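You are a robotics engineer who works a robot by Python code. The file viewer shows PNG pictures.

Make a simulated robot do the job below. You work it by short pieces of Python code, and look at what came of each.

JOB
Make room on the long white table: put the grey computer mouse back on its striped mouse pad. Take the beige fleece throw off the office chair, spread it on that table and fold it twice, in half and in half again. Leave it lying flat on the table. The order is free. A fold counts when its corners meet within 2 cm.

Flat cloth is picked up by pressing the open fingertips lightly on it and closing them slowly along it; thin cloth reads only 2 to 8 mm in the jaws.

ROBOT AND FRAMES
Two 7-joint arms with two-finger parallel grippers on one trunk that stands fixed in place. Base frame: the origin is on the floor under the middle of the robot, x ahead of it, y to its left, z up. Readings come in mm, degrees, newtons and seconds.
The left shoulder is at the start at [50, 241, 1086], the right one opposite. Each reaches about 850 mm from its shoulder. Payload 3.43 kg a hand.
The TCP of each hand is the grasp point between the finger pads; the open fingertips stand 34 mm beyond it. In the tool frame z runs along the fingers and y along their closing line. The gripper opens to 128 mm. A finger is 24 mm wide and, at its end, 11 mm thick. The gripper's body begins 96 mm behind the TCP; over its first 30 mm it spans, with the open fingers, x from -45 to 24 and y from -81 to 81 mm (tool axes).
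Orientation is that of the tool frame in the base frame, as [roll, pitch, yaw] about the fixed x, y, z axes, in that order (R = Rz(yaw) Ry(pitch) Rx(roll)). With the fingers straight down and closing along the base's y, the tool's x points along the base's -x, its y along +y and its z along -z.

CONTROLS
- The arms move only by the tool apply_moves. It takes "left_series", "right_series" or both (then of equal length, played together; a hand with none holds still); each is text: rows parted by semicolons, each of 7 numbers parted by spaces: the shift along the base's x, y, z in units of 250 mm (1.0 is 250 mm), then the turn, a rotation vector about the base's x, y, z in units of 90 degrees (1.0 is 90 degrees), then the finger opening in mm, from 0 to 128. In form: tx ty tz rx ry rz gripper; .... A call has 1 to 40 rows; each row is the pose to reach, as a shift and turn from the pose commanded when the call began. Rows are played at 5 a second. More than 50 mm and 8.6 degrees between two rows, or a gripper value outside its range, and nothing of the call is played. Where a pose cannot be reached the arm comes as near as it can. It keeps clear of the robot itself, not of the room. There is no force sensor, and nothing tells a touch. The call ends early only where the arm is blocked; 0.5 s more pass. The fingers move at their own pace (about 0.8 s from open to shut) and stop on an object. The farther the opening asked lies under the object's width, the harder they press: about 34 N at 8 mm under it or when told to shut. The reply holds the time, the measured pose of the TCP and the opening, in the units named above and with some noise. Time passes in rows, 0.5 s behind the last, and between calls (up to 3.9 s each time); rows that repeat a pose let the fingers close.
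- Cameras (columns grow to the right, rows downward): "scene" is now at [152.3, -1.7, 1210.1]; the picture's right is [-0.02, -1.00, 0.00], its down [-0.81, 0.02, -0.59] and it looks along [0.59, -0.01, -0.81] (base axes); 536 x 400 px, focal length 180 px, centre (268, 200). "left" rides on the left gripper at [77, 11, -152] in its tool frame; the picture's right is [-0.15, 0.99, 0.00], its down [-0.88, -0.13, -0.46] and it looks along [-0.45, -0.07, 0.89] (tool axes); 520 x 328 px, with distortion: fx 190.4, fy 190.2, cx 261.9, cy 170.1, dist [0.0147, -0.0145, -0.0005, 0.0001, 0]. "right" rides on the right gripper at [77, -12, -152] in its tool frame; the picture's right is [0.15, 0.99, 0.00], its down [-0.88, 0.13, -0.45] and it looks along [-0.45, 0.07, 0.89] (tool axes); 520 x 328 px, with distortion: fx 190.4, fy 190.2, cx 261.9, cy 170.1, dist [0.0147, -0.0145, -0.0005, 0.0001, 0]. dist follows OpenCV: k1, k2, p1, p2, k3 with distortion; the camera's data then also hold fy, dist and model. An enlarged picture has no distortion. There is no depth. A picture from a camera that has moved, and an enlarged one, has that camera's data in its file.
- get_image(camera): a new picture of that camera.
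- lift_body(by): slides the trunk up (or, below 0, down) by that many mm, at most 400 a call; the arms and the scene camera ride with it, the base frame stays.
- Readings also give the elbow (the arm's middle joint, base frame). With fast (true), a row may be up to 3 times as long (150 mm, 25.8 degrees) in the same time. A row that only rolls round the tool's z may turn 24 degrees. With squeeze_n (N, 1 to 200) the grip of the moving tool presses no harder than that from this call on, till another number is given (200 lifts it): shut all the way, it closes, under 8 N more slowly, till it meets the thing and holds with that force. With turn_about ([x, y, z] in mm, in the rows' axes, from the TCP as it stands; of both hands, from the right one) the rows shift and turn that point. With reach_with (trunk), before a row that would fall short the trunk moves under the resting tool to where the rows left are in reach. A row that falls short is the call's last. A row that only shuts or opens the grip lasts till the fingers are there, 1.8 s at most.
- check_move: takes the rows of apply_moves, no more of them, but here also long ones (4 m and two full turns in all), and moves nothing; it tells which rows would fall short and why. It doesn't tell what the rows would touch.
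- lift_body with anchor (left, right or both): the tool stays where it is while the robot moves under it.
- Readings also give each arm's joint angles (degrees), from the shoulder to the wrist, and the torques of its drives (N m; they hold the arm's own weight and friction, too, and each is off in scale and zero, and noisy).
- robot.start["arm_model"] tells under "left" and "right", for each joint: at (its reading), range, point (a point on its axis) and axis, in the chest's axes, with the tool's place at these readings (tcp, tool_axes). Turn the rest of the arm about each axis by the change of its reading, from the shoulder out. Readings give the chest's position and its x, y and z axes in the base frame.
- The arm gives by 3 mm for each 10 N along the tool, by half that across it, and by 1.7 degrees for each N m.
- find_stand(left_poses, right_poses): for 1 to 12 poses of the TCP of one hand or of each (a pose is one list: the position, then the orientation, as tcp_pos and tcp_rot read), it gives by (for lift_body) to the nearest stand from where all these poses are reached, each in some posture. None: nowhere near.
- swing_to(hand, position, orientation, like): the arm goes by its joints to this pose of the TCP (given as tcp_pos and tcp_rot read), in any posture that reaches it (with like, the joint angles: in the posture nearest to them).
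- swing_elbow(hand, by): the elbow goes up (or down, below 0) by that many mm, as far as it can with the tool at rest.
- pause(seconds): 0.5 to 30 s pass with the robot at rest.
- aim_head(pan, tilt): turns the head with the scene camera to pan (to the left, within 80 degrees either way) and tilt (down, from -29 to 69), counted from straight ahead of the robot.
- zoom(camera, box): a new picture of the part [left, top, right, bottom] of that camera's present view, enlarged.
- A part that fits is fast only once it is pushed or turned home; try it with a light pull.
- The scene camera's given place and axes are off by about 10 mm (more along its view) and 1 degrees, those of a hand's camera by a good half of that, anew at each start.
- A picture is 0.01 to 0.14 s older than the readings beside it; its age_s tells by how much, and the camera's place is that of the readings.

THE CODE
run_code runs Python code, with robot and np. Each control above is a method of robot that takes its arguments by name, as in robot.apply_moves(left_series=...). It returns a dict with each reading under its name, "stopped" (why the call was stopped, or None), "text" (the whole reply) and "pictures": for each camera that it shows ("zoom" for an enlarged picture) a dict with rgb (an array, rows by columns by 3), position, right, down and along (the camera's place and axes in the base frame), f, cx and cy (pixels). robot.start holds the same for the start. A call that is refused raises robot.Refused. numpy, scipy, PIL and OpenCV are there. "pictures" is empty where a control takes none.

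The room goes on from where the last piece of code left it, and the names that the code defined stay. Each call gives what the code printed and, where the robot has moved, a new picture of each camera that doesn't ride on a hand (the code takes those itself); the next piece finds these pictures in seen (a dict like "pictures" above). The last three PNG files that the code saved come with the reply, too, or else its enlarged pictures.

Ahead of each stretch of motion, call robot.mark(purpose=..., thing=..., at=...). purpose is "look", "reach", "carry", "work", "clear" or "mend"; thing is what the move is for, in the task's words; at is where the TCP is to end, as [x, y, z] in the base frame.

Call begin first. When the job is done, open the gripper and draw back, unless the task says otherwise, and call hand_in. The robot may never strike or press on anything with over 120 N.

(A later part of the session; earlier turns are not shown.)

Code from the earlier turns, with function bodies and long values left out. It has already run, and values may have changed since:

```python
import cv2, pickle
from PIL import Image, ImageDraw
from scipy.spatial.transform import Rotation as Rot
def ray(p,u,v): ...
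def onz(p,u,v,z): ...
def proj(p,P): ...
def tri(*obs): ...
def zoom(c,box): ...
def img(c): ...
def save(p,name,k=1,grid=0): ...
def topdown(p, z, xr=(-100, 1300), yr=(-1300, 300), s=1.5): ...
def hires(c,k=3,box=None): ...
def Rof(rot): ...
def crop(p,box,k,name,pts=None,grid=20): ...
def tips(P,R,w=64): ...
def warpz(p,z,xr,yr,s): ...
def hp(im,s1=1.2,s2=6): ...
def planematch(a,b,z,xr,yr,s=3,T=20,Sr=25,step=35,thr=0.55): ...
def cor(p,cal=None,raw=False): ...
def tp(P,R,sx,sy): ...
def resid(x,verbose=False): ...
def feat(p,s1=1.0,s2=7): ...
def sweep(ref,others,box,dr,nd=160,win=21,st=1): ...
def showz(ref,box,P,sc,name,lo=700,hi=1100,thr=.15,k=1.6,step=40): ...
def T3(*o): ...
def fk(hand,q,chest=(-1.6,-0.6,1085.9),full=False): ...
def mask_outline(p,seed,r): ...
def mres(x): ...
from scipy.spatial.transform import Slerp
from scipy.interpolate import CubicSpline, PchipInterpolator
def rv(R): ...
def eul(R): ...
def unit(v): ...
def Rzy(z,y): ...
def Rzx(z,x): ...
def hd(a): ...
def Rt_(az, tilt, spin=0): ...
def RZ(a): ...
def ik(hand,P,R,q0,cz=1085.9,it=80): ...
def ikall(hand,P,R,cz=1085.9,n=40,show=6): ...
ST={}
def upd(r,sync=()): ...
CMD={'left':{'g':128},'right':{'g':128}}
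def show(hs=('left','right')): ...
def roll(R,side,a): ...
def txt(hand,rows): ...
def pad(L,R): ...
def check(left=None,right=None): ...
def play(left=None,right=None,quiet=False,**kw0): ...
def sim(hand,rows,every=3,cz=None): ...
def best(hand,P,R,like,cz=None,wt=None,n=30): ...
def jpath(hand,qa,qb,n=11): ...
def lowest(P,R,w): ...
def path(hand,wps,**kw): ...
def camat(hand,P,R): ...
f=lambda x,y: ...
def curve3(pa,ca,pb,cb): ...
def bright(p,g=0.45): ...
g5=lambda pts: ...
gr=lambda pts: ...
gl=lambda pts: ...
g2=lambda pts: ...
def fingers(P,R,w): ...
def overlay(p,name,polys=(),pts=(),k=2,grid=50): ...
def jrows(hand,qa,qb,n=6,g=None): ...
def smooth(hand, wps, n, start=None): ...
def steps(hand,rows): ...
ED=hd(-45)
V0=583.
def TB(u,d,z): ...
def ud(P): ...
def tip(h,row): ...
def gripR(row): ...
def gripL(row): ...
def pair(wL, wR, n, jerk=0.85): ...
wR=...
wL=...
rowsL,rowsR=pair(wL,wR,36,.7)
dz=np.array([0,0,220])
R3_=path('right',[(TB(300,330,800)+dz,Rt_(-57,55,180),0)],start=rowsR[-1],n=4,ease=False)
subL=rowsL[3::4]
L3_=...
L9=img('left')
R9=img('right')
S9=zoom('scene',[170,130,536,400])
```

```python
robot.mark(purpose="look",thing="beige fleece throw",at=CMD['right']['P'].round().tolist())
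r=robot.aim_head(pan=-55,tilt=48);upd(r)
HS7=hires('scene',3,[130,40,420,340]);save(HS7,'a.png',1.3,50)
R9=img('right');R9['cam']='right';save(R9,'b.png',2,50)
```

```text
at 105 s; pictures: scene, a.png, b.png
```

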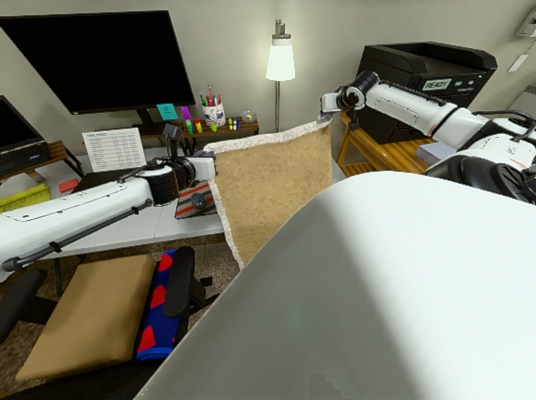

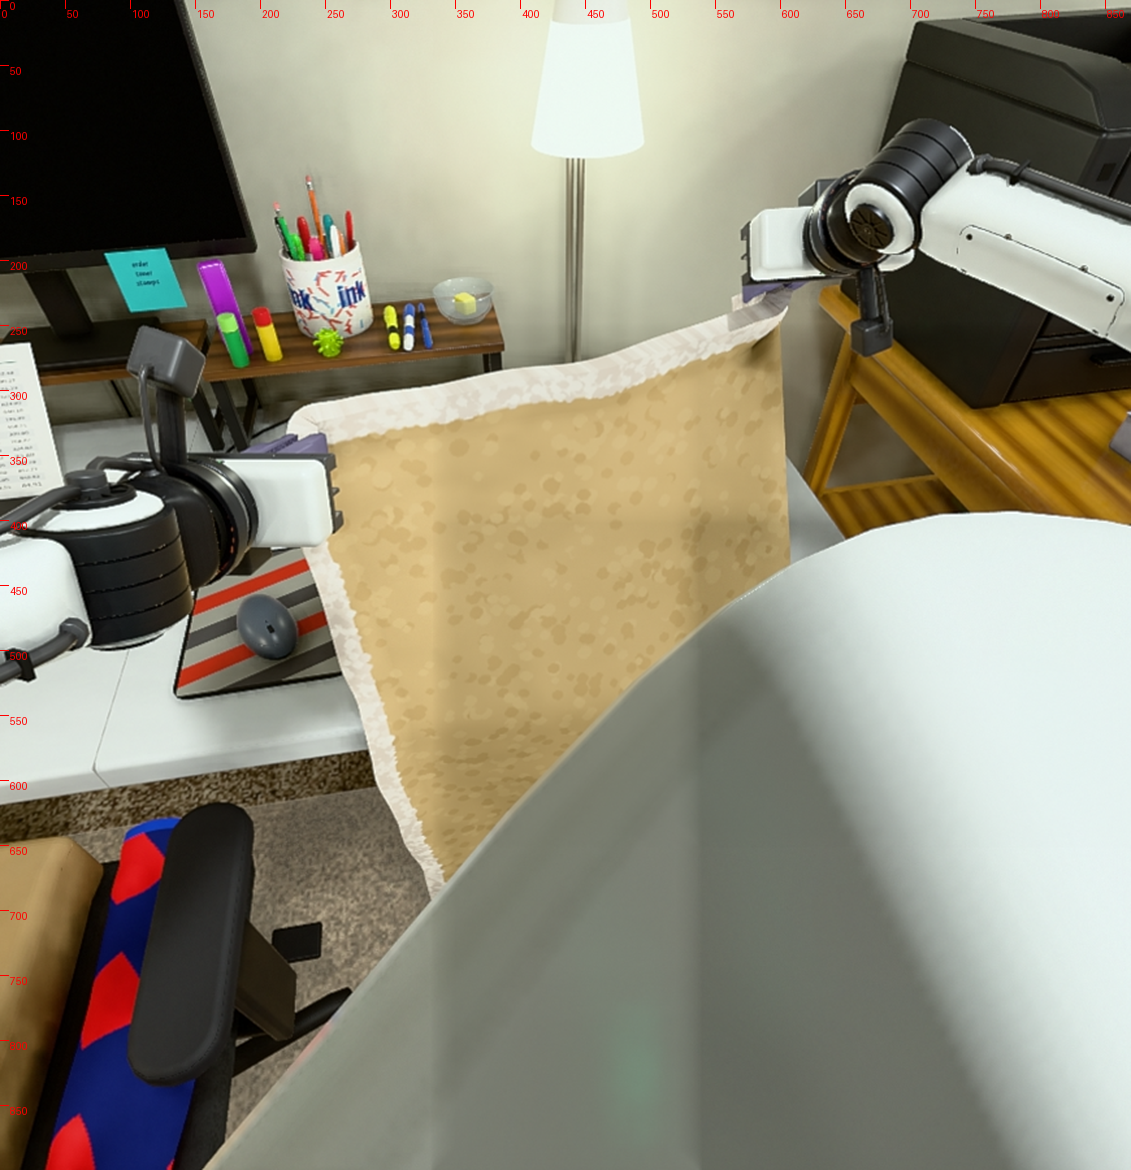

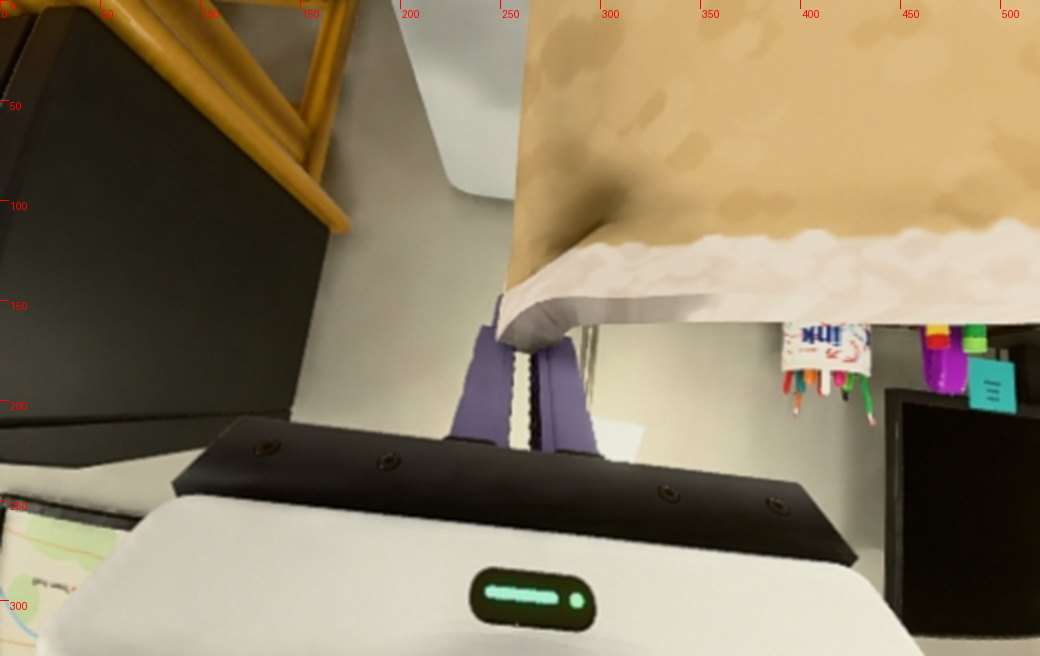

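```python
def ond(p,u,v,d):
    o,r_=ray(p,u,v);t=(V0+d-o@ED)/(r_@ED);return o+r_*t
q=cor(S9)
for n,uv,d in(('left at edge',(143,277),-12),('right at edge',(355,318),-12),('D',(150,379),-12),('D',(150,379),-40),('bottom',(230,399),-20),('rightfold low',(300,399),-20)):
    print(n,np.round(ud(ond(q,*uv,d))))
print('D tri',T3((S9,150,379),(HS7,335,697)))
print(np.round(ud(tip('l',(ST['left']['P'],ST['left']['R'])))),np.round(ud(ST['right']['P'])),ST['left']['tq'],ST['right']['tq'])
```

```text
left at edge [-174.  -12.  725.]
right at edge [310. -12. 719.]
D [-160.  -12.  187.]
D [-155.  -40.  268.]
bottom [ 97. -20. 214.]
rightfold low [278. -20. 321.]
D tri (array([ 374.36, -202.51,  669.27]), [6.9, 6.9])
[-151.   61. 1049.] [ 299.  235. 1071.] [21.53  4.19  3.8  -2.84 -0.2  -0.92  0.19] [ 2.42 -4.99  8.23 -0.58 -1.09  0.54 -0.02]
at 105 s; pictures: none, as the robot has not moved
```

```python
for P,R in((TB(322,60,1050),Rt_(-90,62,135)),(TB(322,20,1020),Rt_(-85,60,135)),(TB(325,-10,990),Rt_(-80,55,130))):
    rows=smooth('right',[(P,R,0)],12)
    rows2=path('right',[(TB(300,320,1040),Rt_(-98,60,125),0)],start=rows[-1])
    print(steps('right',rows));sim('right',rows+rows2,5);r=check(right=rows+rows2)
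```

```text
(np.float64(26.6), np.float64(6.3))
0 [ 364. -789. 1070.] [ 113.  113. -107.   94.   48.  -50.   42.] 0.0 0.0 [ -42. -535. 1180.]
5 [ 297. -736. 1060.] [ 107.  117. -106.  115.   30.  -74.   51.] 0.0 0.0 [ -68. -527. 1183.]
10 [ 229. -684. 1050.] [ 100.  116. -111.  128.   19.  -99.   57.] 0.0 0.0 [ -67. -529. 1198.]
15 [ 333. -772. 1045.] [ 102.   93. -113.   94.   28.  -89.   52.] 0.0 0.0 [  53. -552. 1219.]
19 [ 426. -851. 1040.] [  94.   66. -115.   45.   44.  -70.   40.] 0.0 0.0 [ 193. -516. 1226.]
check 20 : every row is in reach
(np.float64(33.3), np.float64(6.0))
0 [ 364. -788. 1069.] [ 113.  113. -107.   94.   48.  -50.   41.] 0.0 0.0 [ -43. -535. 1180.]
5 [ 282. -722. 1045.] [ 107.  122. -107.  119.   29.  -71.   51.] 0.0 0.0 [ -90. -516. 1178.]
10 [ 201. -656. 1021.] [  98.  124. -116.  136.   14.  -93.   58.] 0.0 0.0 [-109. -508. 1194.]
15 [ 304. -745. 1029.] [ 104.  101. -116.  105.   25.  -90.   53.] 0.0 0.0 [  13. -550. 1208.]
20 [ 426. -851. 1040.] [  95.   65. -119.   45.   46.  -70.   41.] 0.0 0.0 [ 195. -516. 1230.]
check 21 : every row is in reach
(np.float64(38.8), np.float64(6.1))
0 [ 363. -788. 1069.] [ 113.  113. -107.   94.   48.  -50.   41.] 0.0 0.0 [ -44. -535. 1180.]
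5 [ 271. -713. 1030.] [ 105.  126. -107.  120.   32.  -67.   45.] 0.0 0.0 [-109. -505. 1176.]
10 [ 178. -637.  991.] [  96.  133. -118.  140.   13.  -83.   50.] 0.0 0.0 [-147. -481. 1196.]
15 [ 278. -723. 1010.] [ 104.  108. -117.  113.   24.  -88.   49.] 0.0 0.0 [ -25. -542. 1198.]
20 [ 416. -842. 1038.] [  99.   69. -121.   53.   44.  -72.   44.] 0.1 0.0 [ 175. -525. 1235.]
21 [ 426. -851. 1040.] [  96.   65. -121.   45.   47.  -69.   41.] 0.0 0.0 [ 195. -515. 1231.]
check 22 : every row is in reach
at 105 s; pictures: scene
```

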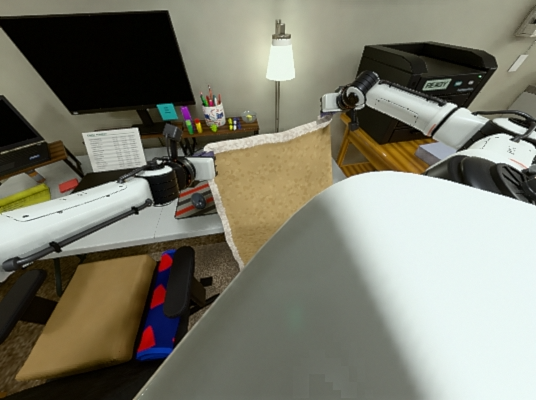

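```python
r=robot.aim_head(pan=-42,tilt=30);upd(r)
P=TB(325,15,1040);robot.mark(purpose="mend",thing="beige fleece throw (tucked edge)",at=P.round().tolist())
play(right=smooth('right',[(P,Rt_(-85,60,135),0)],12))
S9=zoom('scene',[170,130,536,400]);S9['cam']='scene';save(S9,'c.png',2.5,50)
L9=img('left');save(L9,'a.png',1.5);R9=img('right');save(R9,'b.png',1.5)
```

```text
!! right off by [2.4 1.4 1.8] 0.9
right [ 195.4 -651.3 1041.8] [-129.6   38.6  158.2] w 8.6 q [  99.  127. -112.  139.   16.  -95.   55.] el [-118. -502. 1193.]
chest 1227.9 t 108.8
at 110 s; pictures: scene, c.png, a.png, b.png
```

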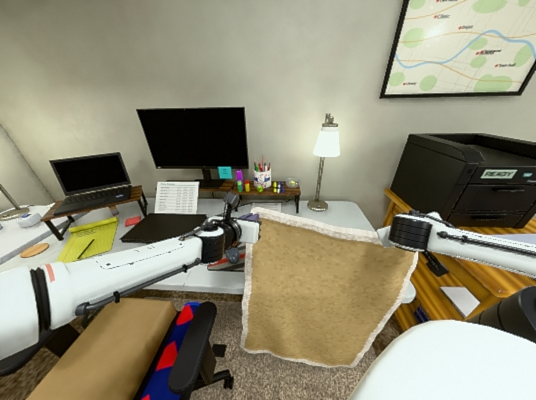

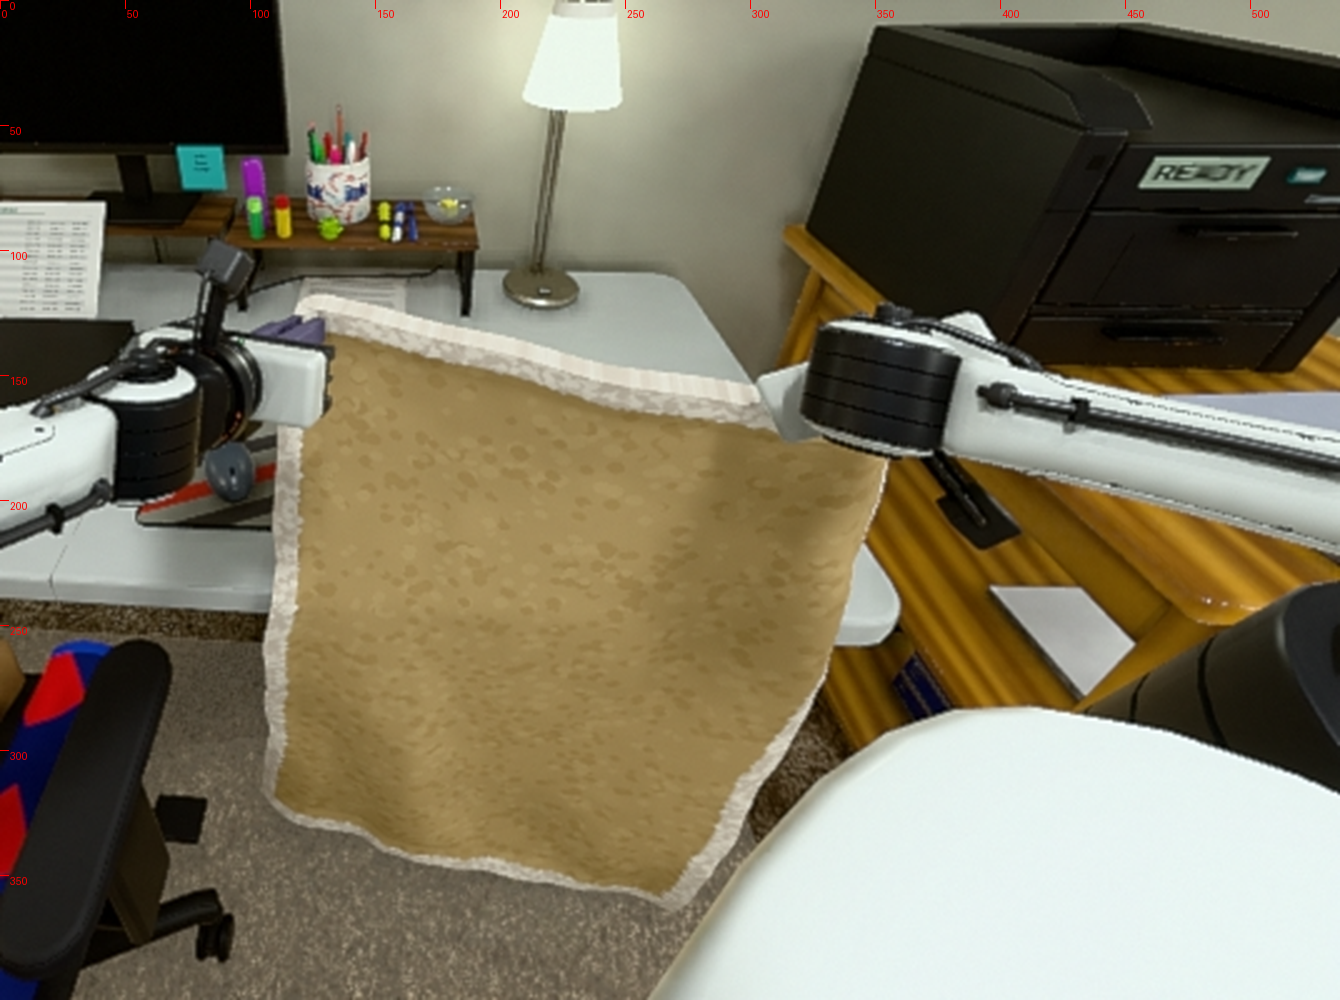

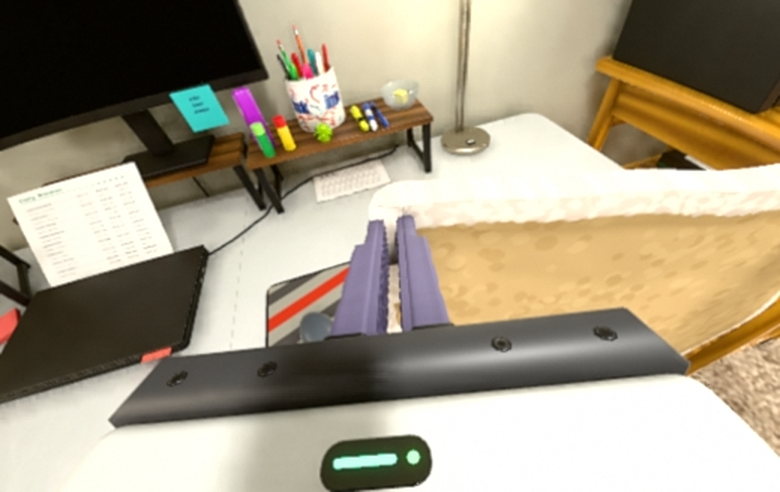

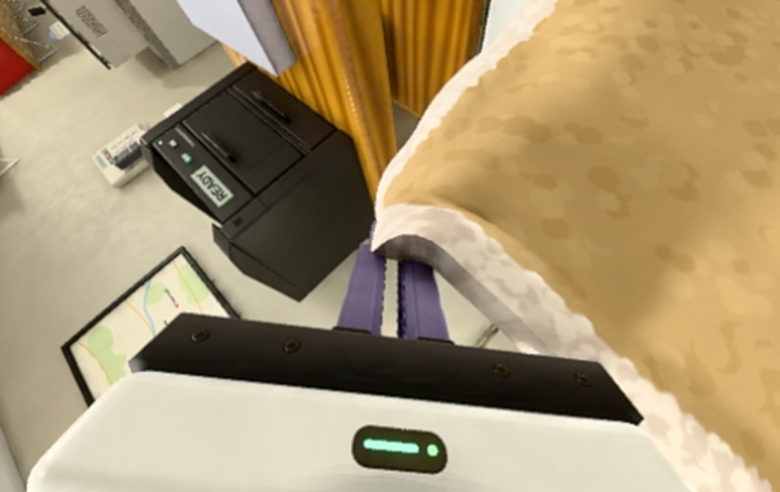

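```python
q=cor(S9)
for d in(-15,-35,-55):
    print(d,[ (n,np.round(ud(ond(q,*uv,d))).tolist()) for n,uv in(('L edge',(109,241)),('R edge',(332,262)),('D',(106,319)),('A',(268,363)),('mid',(190,349)))])
print(ST['left']['w'],ST['left']['tq'],ST['right']['tq'])
```

```text
-15 [('L edge', [-196.0, -15.0, 749.0]), ('R edge', [375.0, -15.0, 710.0]), ('D', [-245.0, -15.0, 308.0]), ('A', [355.0, -15.0, 44.0]), ('mid', [56.0, -15.0, 115.0])]
-35 [('L edge', [-190.0, -35.0, 780.0]), ('R edge', [354.0, -35.0, 742.0]), ('D', [-236.0, -35.0, 359.0]), ('A', [335.0, -35.0, 108.0]), ('mid', [50.0, -35.0, 176.0])]
-55 [('L edge', [-183.0, -55.0, 811.0]), ('R edge', [333.0, -55.0, 775.0]), ('D', [-228.0, -55.0, 411.0]), ('A', [315.0, -55.0, 173.0]), ('mid', [45.0, -55.0, 237.0])]
7.4 [23.41  6.72  3.51 -4.33 -0.2  -1.78  0.26] [-2.67 -0.1   5.89 -0.58 -1.2  -1.69 -0.35]
at 110 s; pictures: none, as the robot has not moved
```

```python
PB3=TB(243,300,805);RB3=Rt_(-95,62,125)
dz=np.array([0,0,140])
rows=path('right',[(TB(305,110,850)+dz,Rt_(-88,61,130),0),(PB3+dz,RB3,0)],v=30)
Lt=ST['left']['P']+34*ST['left']['R'][:,2]
print([int(np.linalg.norm(a[0]-Lt)) for a in rows]);r=check(right=rows)
if 'every row' in r['text']:
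    robot.mark(purpose="work",thing="beige fleece throw (spread on the table)",at=PB3.round().tolist())
    r=robot.lift_body(by=-140);upd(r,('left','right'));show()
    Lt=ST['left']['P']+34*ST['left']['R'][:,2]
    rows=path('right',[(TB(303,110,850),Rt_(-88,61,130),0),(PB3,RB3,0)],v=30);print([int(np.linalg.norm(a[0]-Lt)) for a in rows])
    play(right=rows)
    S9=zoom('scene',[170,130,536,400]);S9['cam']='scene';save(S9,'c.png',2.5,50)
    L9=img('left');save(L9,'a.png',1.5);R9=img('right');save(R9,'b.png',1.5)
```

```text
[473, 468, 464, 461, 458, 457, 456, 457, 459, 462, 465, 469, 470]
check 13 : every row is in reach
left [ 541.1 -323.2  922. ] [179.8 -67.8 -57. ] w 7.4 q [  97.  -18. -116.   64.   26.  -18.  -89.] el [ 339.  129. 1111.]
right [ 194.3 -650.9  902.7] [-129.6   38.6  158.1] w 8.6 q [  99.  127. -112.  139.   16.  -95.   54.] el [-117. -502. 1051.]
chest 1085.9 t 116.3
[469, 465, 461, 458, 456, 454, 454, 455, 457, 461, 465, 468, 470]
right [ 452.4 -796.5  803.2] [-123.4   29.7  157. ] w 7.7 q [  81.   60. -117.   48.   43.  -68.   56.] el [ 218. -502. 1050.]
chest 1086.3 t 119.5
at 121 s; pictures: scene, c.png, a.png, b.png
```

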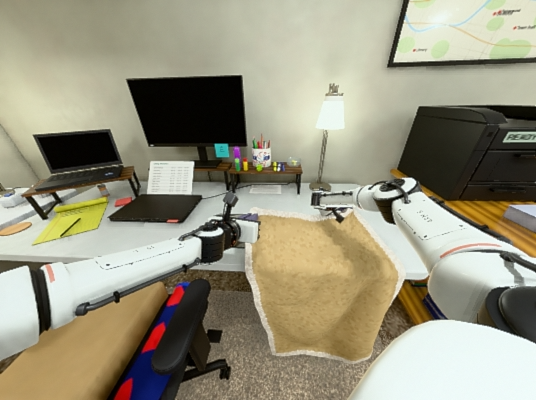

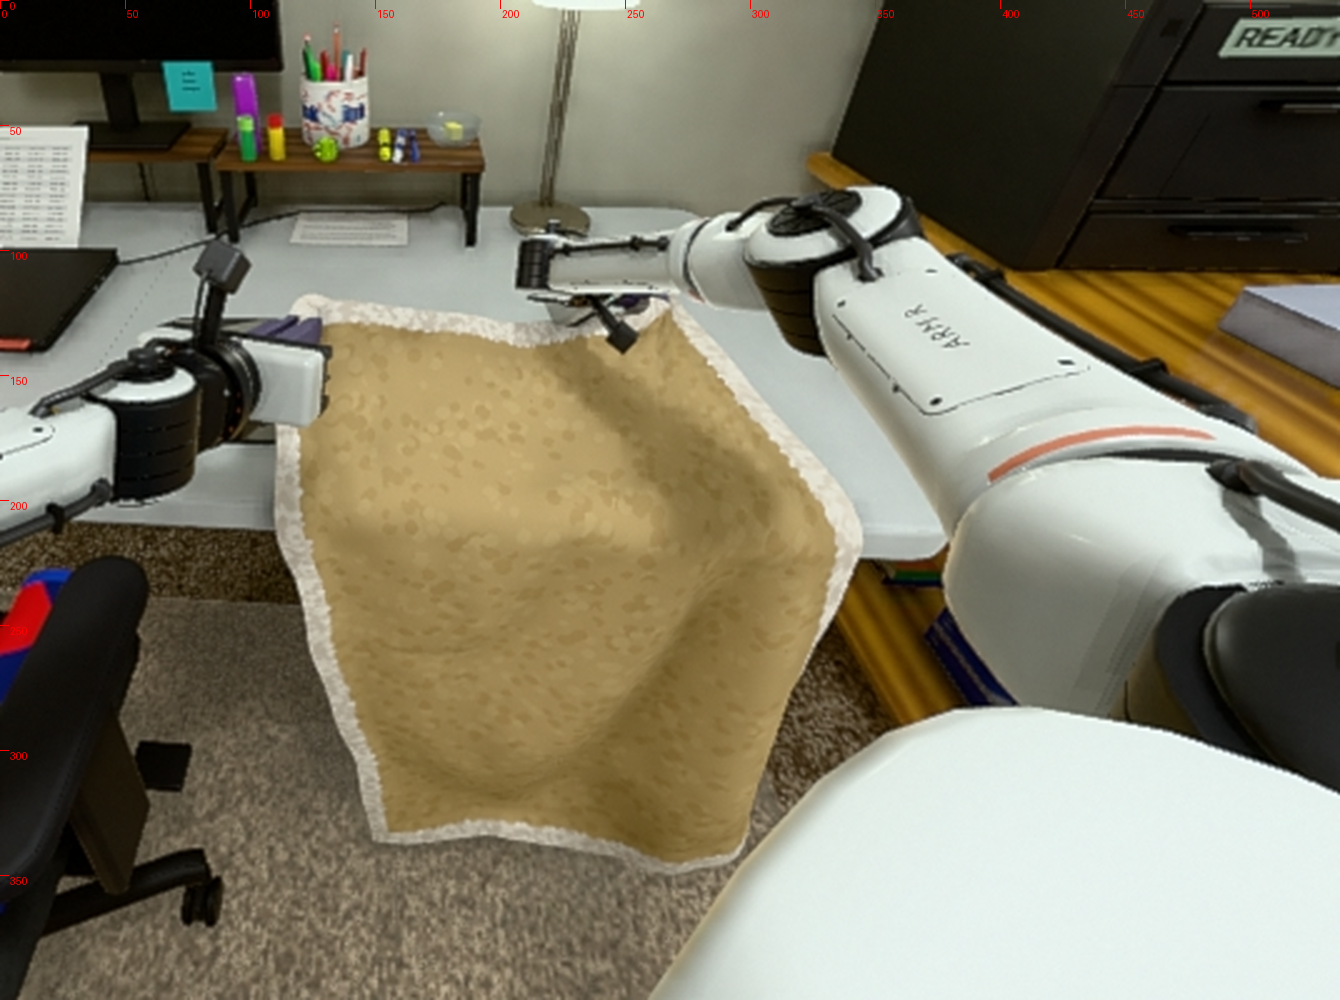

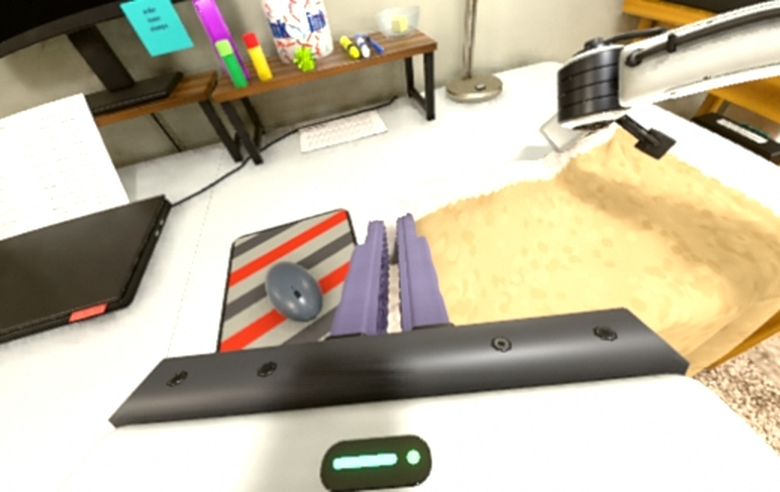

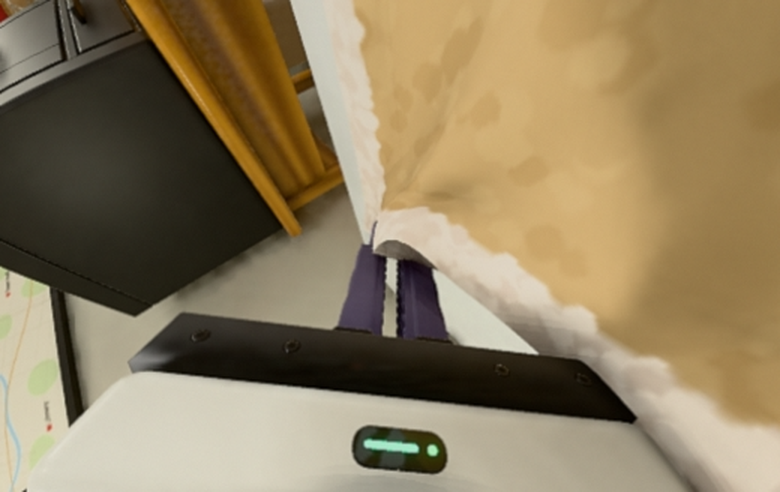

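```python
def flow(a,b,pts,T=18,Sr=25):
    A=cv2.cvtColor(a['rgb'],cv2.COLOR_RGB2GRAY).astype(np.float32);B=cv2.cvtColor(b['rgb'],cv2.COLOR_RGB2GRAY).astype(np.float32);o=[]
    for u,v in pts:
        m=cv2.matchTemplate(B[v-T-Sr:v+T+Sr+1,u-T-Sr:u+T+Sr+1],A[v-T:v+T+1,u-T:u+T+1],cv2.TM_CCOEFF_NORMED);k=np.unravel_index(m.argmax(),m.shape);o.append((k[1]-Sr,k[0]-Sr,round(float(m.max()),2)))
    return o
Sa=zoom('scene',[235,190,435,380]);Sa['cam']='scene'
play(right=path('right',[(TB(244,275,792),RB3,0)],v=12))
Sb=zoom('scene',[235,190,435,380]);Sb['cam']='scene'
print(flow(Sa,Sb,[(150,150),(220,130),(300,130),(350,150),(340,220),(250,220),(200,300),(300,320)]),Sa['f'])
save(Sa,'a.png',2,50);save(Sb,'b.png',2,50)
```

```text
right [ 433.3 -779.2  791.1] [-123.1   29.7  156.9] w 7.9 q [  82.   64. -118.   58.   40.  -72.   61.] el [ 202. -512. 1056.]
chest 1086.3 t 123.6
[(np.int64(-1), np.int64(7), 0.7), (np.int64(-3), np.int64(8), 0.57), (np.int64(16), np.int64(3), 0.77), (np.int64(23), np.int64(1), 0.88), (np.int64(16), np.int64(-4), 0.79), (np.int64(-7), np.int64(1), 0.71), (np.int64(-8), np.int64(-1), 0.68), (np.int64(-11), np.int64(-1), 0.84)] 378.2
at 124 s; pictures: scene, a.png, b.png
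```

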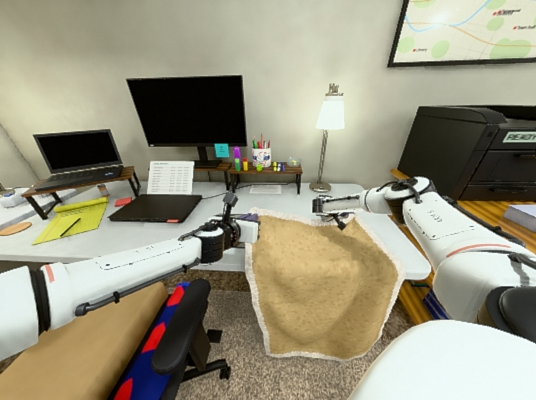

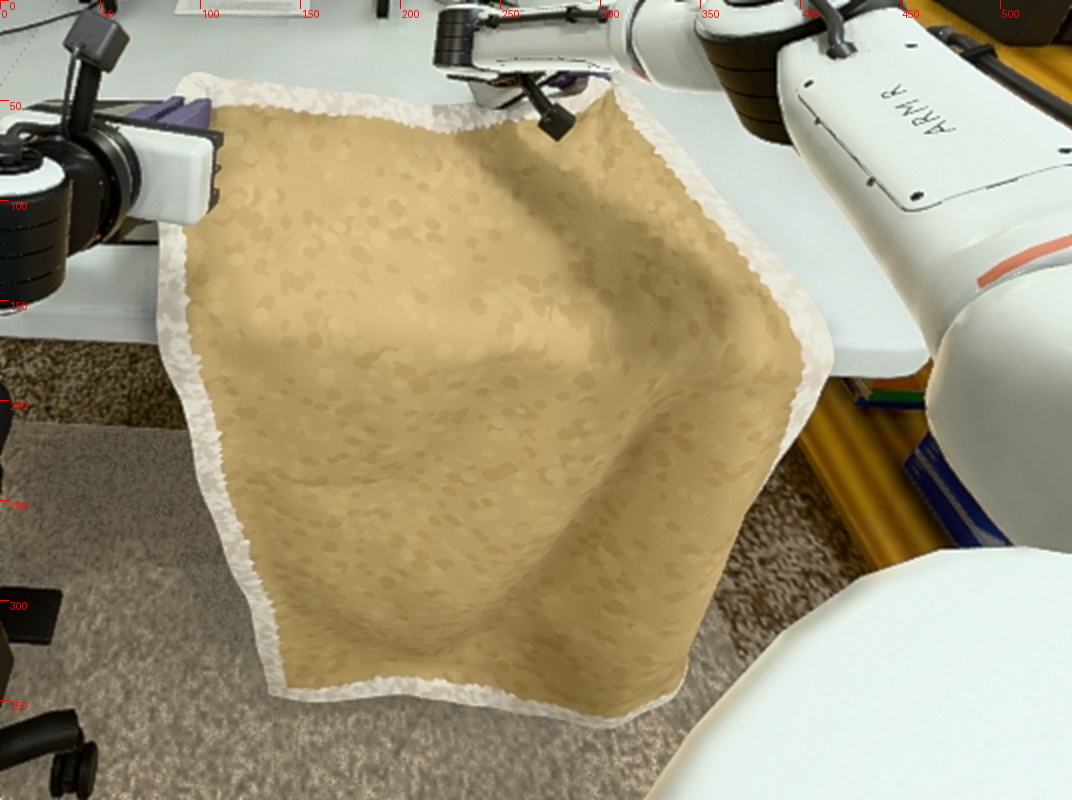

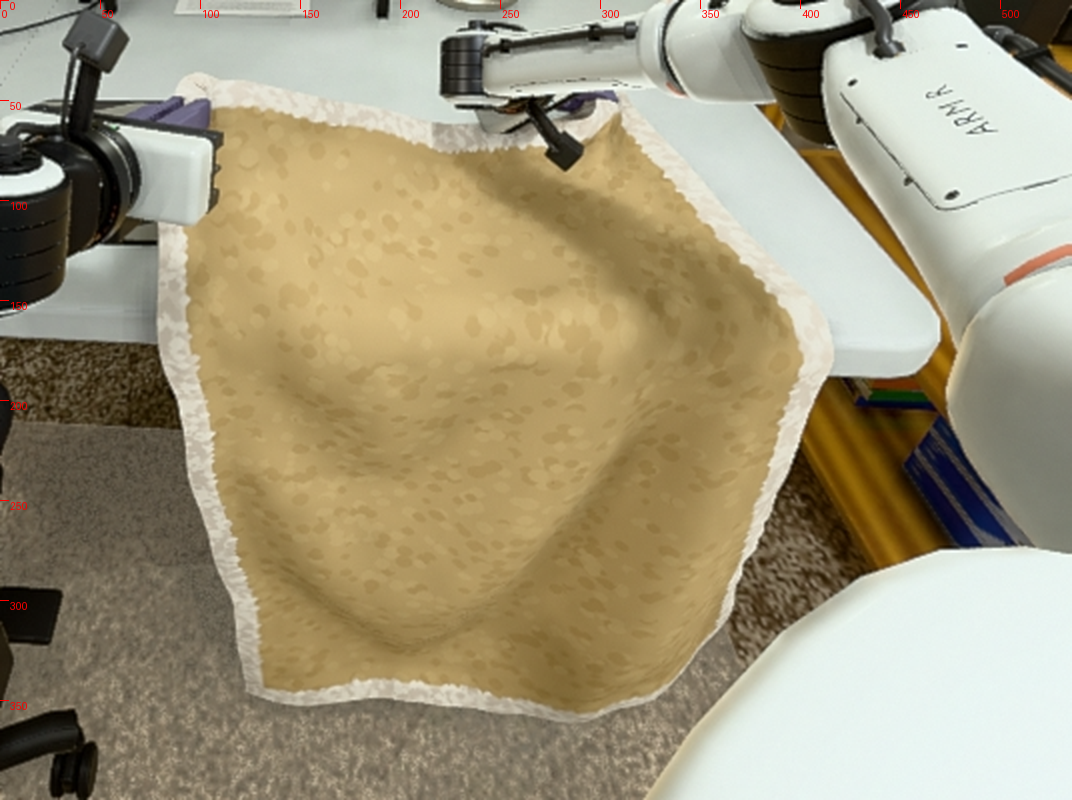

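```python
Sa=zoom('scene',[280,195,420,300]);Sa['cam']='scene';Ra=img('right')
play(right=path('right',[(TB(250,245,790),RB3,0)],v=12))
Sb=zoom('scene',[280,195,420,300]);Sb['cam']='scene';Rb=img('right')
print([tuple(map(float,x)) for x in flow(Sa,Sb,[(80,120),(120,200),(200,200),(300,200),(380,200),(420,230),(370,150),(200,300),(330,320),(400,320)])],Sa['f'])
save(Sa,'a.png',2,50);save(Sb,'b.png',2,50);Image.fromarray(np.hstack([Ra['rgb'],Rb['rgb']])).resize((1560,492)).save('c.png')
```

```text
right [ 407.4 -763.2  789.4] [-123.1   29.7  156.9] w 7.9 q [  83.   69. -118.   69.   36.  -77.   65.] el [ 174. -524. 1064.]
chest 1086.3 t 129.0
[(3.0, 13.0, 0.96), (0.0, 14.0, 0.89), (11.0, 5.0, 0.89), (2.0, -14.0, 0.72), (-24.0, -23.0, 0.96), (-5.0, -2.0, 0.94), (15.0, 21.0, 0.88), (-21.0, 0.0, 0.87), (-11.0, 16.0, 0.71), (-11.0, -25.0, 0.72)] 684.3
at 129 s; pictures: scene, a.png, b.png, c.png
```

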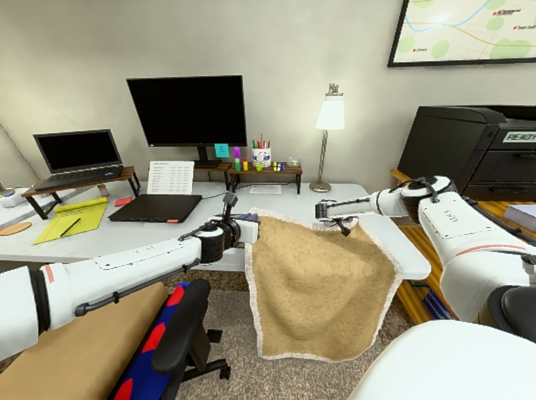

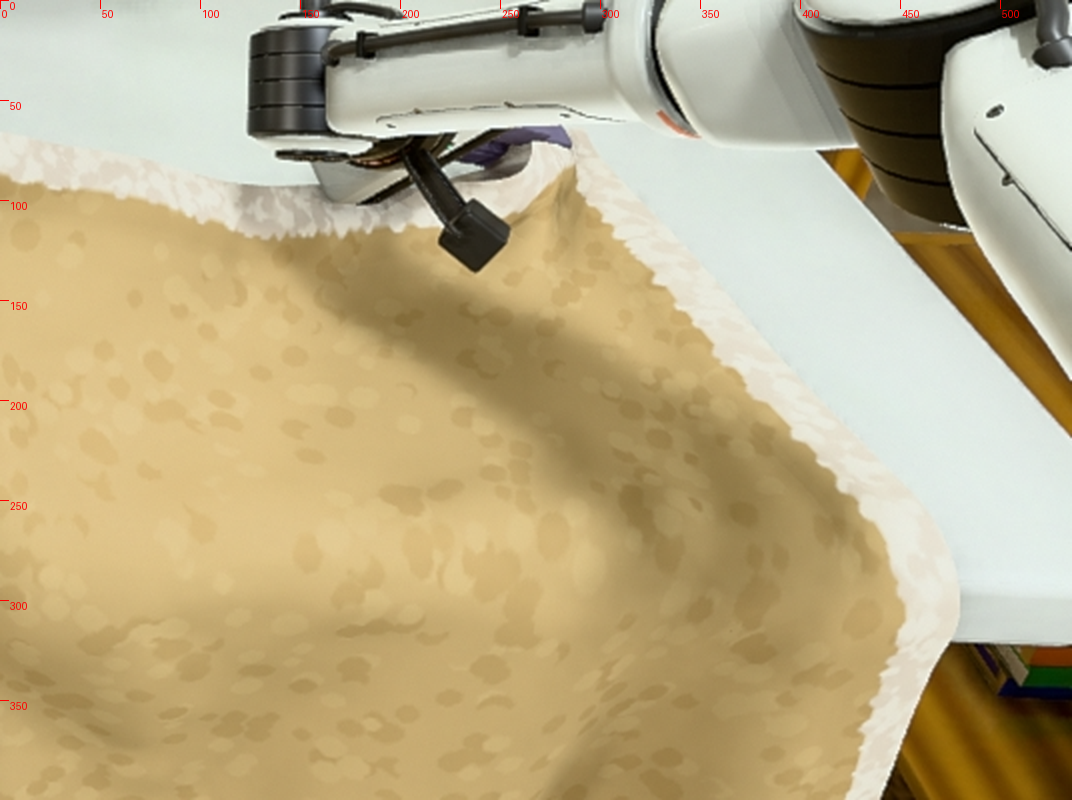

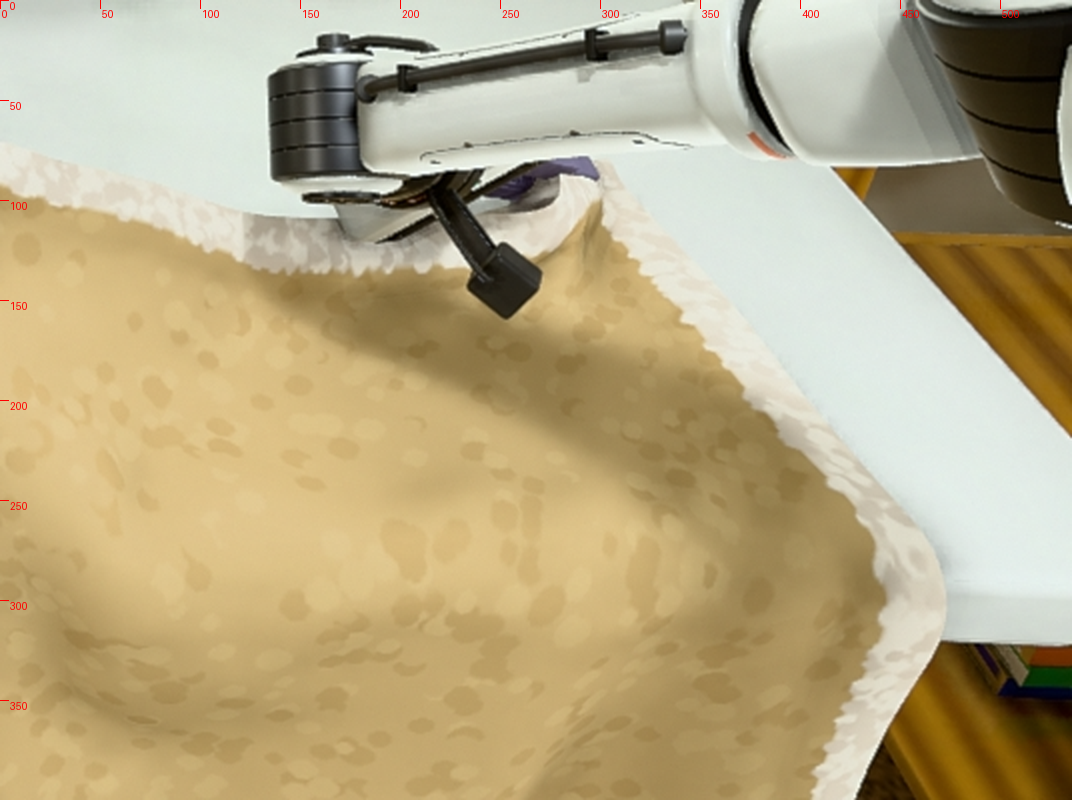

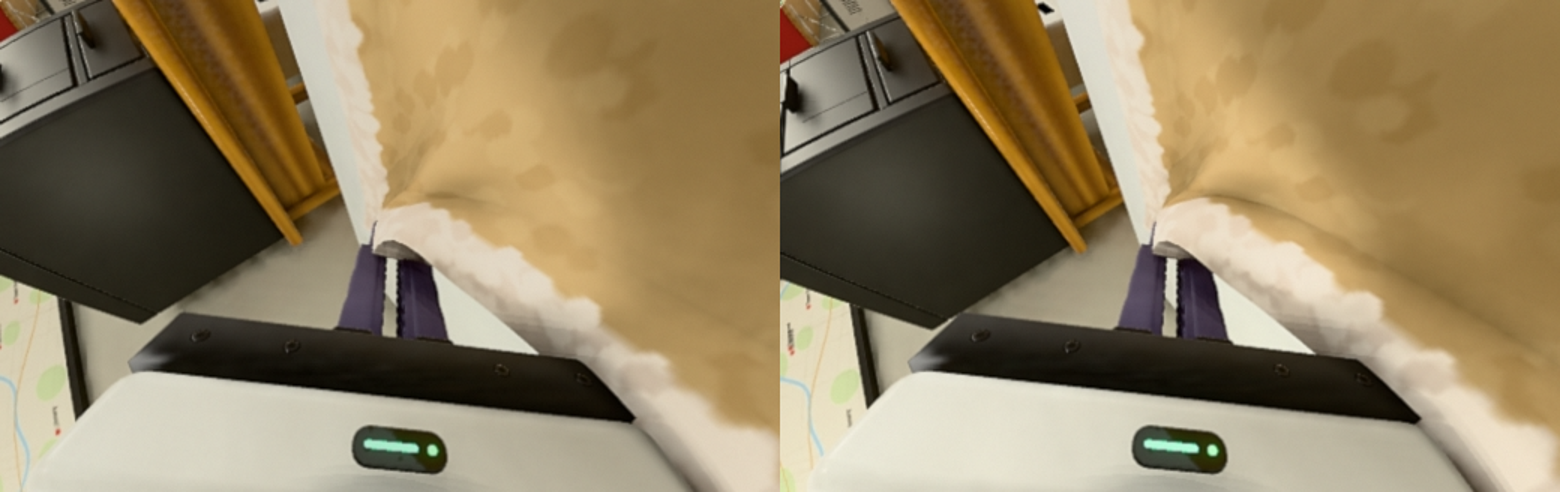

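```python
import datetime;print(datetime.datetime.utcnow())
RL_=Rt_(-57,68)
def Lp(u,d,z,R=None): return TB(u,d,z)-34*(RL_ if R is None else R)[:,2]
wR=[(TB(235,300,980),Rt_(-86,62,128)),(TB(205,340,1200),Rt_(-78,66,130))]
wL=[(Lp(-148,60,1000),RL_),(Lp(-145,58,1130),RL_)]
rowsL,rowsR=pair(wL,wR,14,.7)
print(steps('right',rowsR),steps('left',rowsL));print([int(np.linalg.norm(a[0]-tip('l',b))) for a,b in zip(rowsR,rowsL)])
r=check(left=rowsL,right=rowsR)
if 'every row' in r['text']:
    robot.mark(purpose="work",thing="beige fleece throw (spread on the table)",at=TB(175,370,810).round().tolist())
    play(left=rowsL,right=rowsR)
    Sa=zoom('scene',[210,130,450,380]);Sa['cam']='scene';save(Sa,'a.png',2.5,50)
```

```text
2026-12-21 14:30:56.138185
(np.float64(50.7), np.float64(2.0)) (np.float64(27.6), np.float64(0.1))
[454, 453, 452, 451, 451, 451, 452, 452, 453, 453, 453, 454, 454, 454]
check 14 : every row is in reach
Traceback (most recent call last):
  File "code76", line 12, in <module>
    play(left=rowsL,right=rowsR)
    ~~~~^^^^^^^^^^^^^^^^^^^^^^^^
  File "code18", line 46, in play
    r=robot.apply_moves(**kw);upd(r);bad=False
Refused: row 7 steps farther than a row can; nothing moved
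at 131 s; pictures: scene
```

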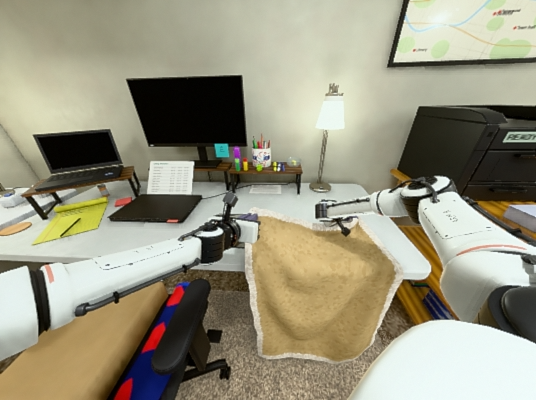

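```python
rowsL,rowsR=pair(wL,wR,16,.7)
play(left=rowsL,right=rowsR)
Sa=zoom('scene',[210,130,450,380]);Sa['cam']='scene';save(Sa,'a.png',2.5,50)
Sa2=zoom('scene',[240,215,420,350]);Sa2['cam']='scene';save(Sa2,'b.png',2,50)
```

```text
!! left off by [ 5.2  0.6 -0.2] 1.0
left [ 543.8 -323.7 1142.5] [-179.4  -68.2  -56.6] w 7.4 q [ 117.  -16.  -98.   59.   85.  -28. -143.] el [ 316.  138. 1216.]
right [ 506.8 -798.4 1198.1] [-119.5   35.4  173.4] w 7.8 q [ 124.   59. -106.   46.   36.  -77.    8.] el [ 203. -496. 1182.]
chest 1085.8 t 134.8
at 136 s; pictures: scene, a.png, b.png
```

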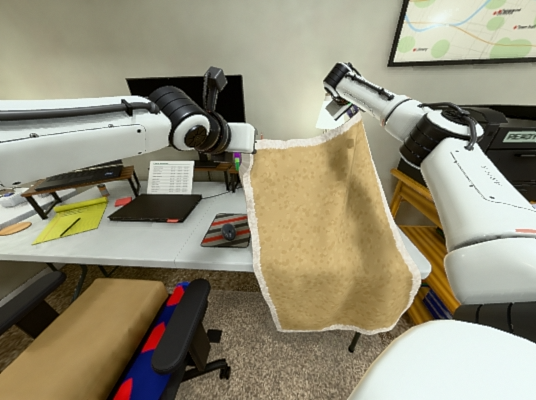

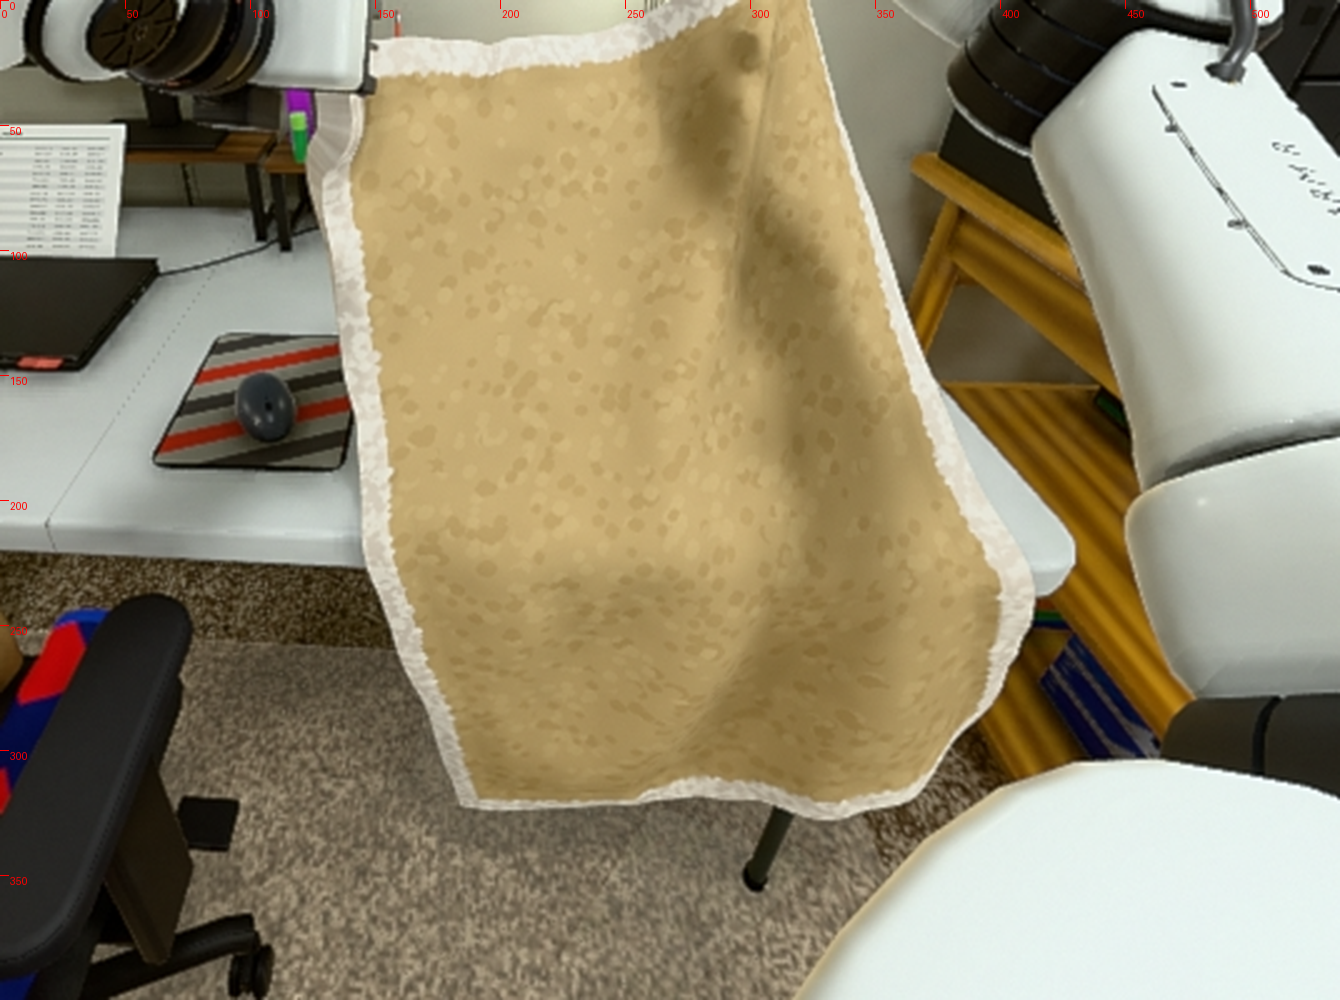

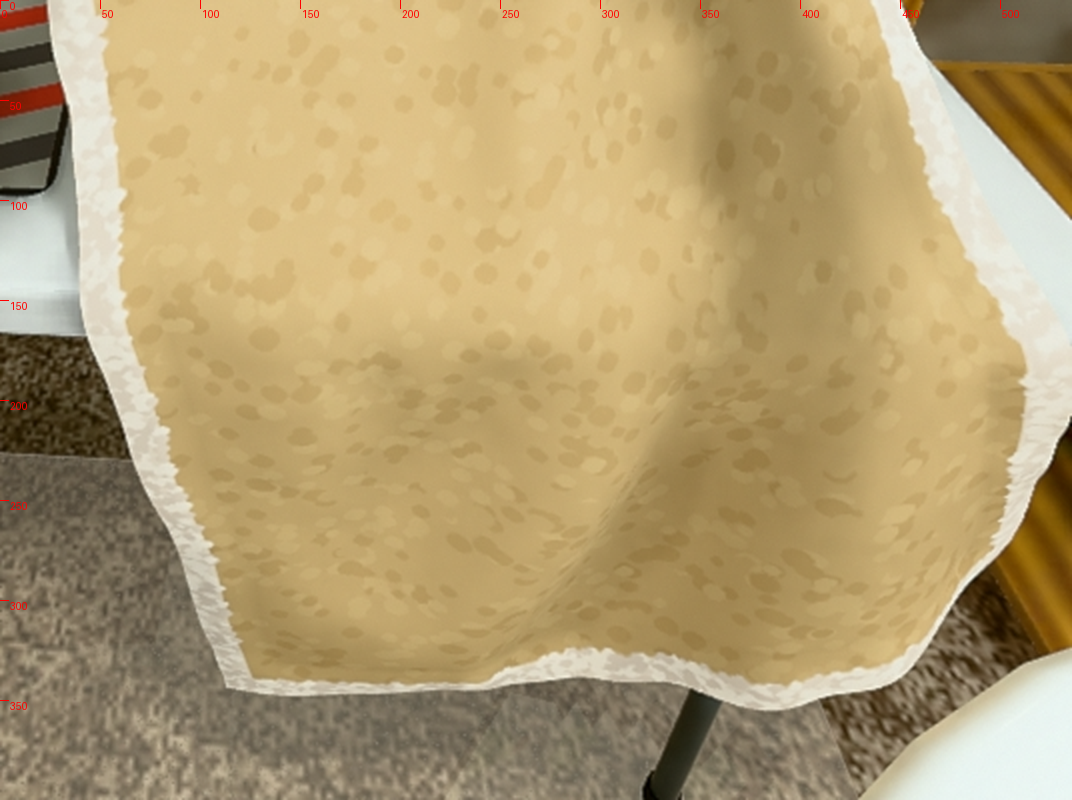

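```python
upd(robot.get_image(camera='left')) if False else None
wR=[(TB(178,368,925),Rt_(-76,64,130))]
wL=[(Lp(-146,58,1030),RL_)]
rowsL,rowsR=pair(wL,wR,10,.7)
print(steps('right',rowsR),steps('left',rowsL));print([int(np.linalg.norm(a[0]-tip('l',b))) for a,b in zip(rowsR,rowsL)])
r=check(left=rowsL,right=rowsR)
if 'every row' in r['text']:
    play(left=rowsL,right=rowsR)
    Sb=zoom('scene',[210,130,450,380]);Sb['cam']='scene';save(Sb,'a.png',2.5,50)
    Sb2=zoom('scene',[240,215,420,350]);Sb2['cam']='scene';save(Sb2,'b.png',2,50)
    R9=img('right');save(R9,'c.png',1.5)
```

```text
(np.float64(46.0), np.float64(0.5)) (np.float64(16.5), np.float64(0.0))
[453, 452, 450, 448, 448, 450, 453, 457, 459, 460]
check 10 : every row is in reach
!! left off by [5.2 2.3 0.2] 1.0
left [ 544.5 -321.3 1042.9] [-179.3  -68.2  -56.7] w 7.4 q [ 109.  -15. -106.   66.   60.  -22. -118.] el [ 331.  139. 1176.]
right [ 544.7 -799.8  924.7] [-122.5   34.3  173.8] w 7.8 q [  93.   62. -110.   49.   36.  -60.   38.] el [ 212. -506. 1085.]
chest 1085.9 t 138.9
at 139 s; pictures: scene, a.png, b.png, c.png
```

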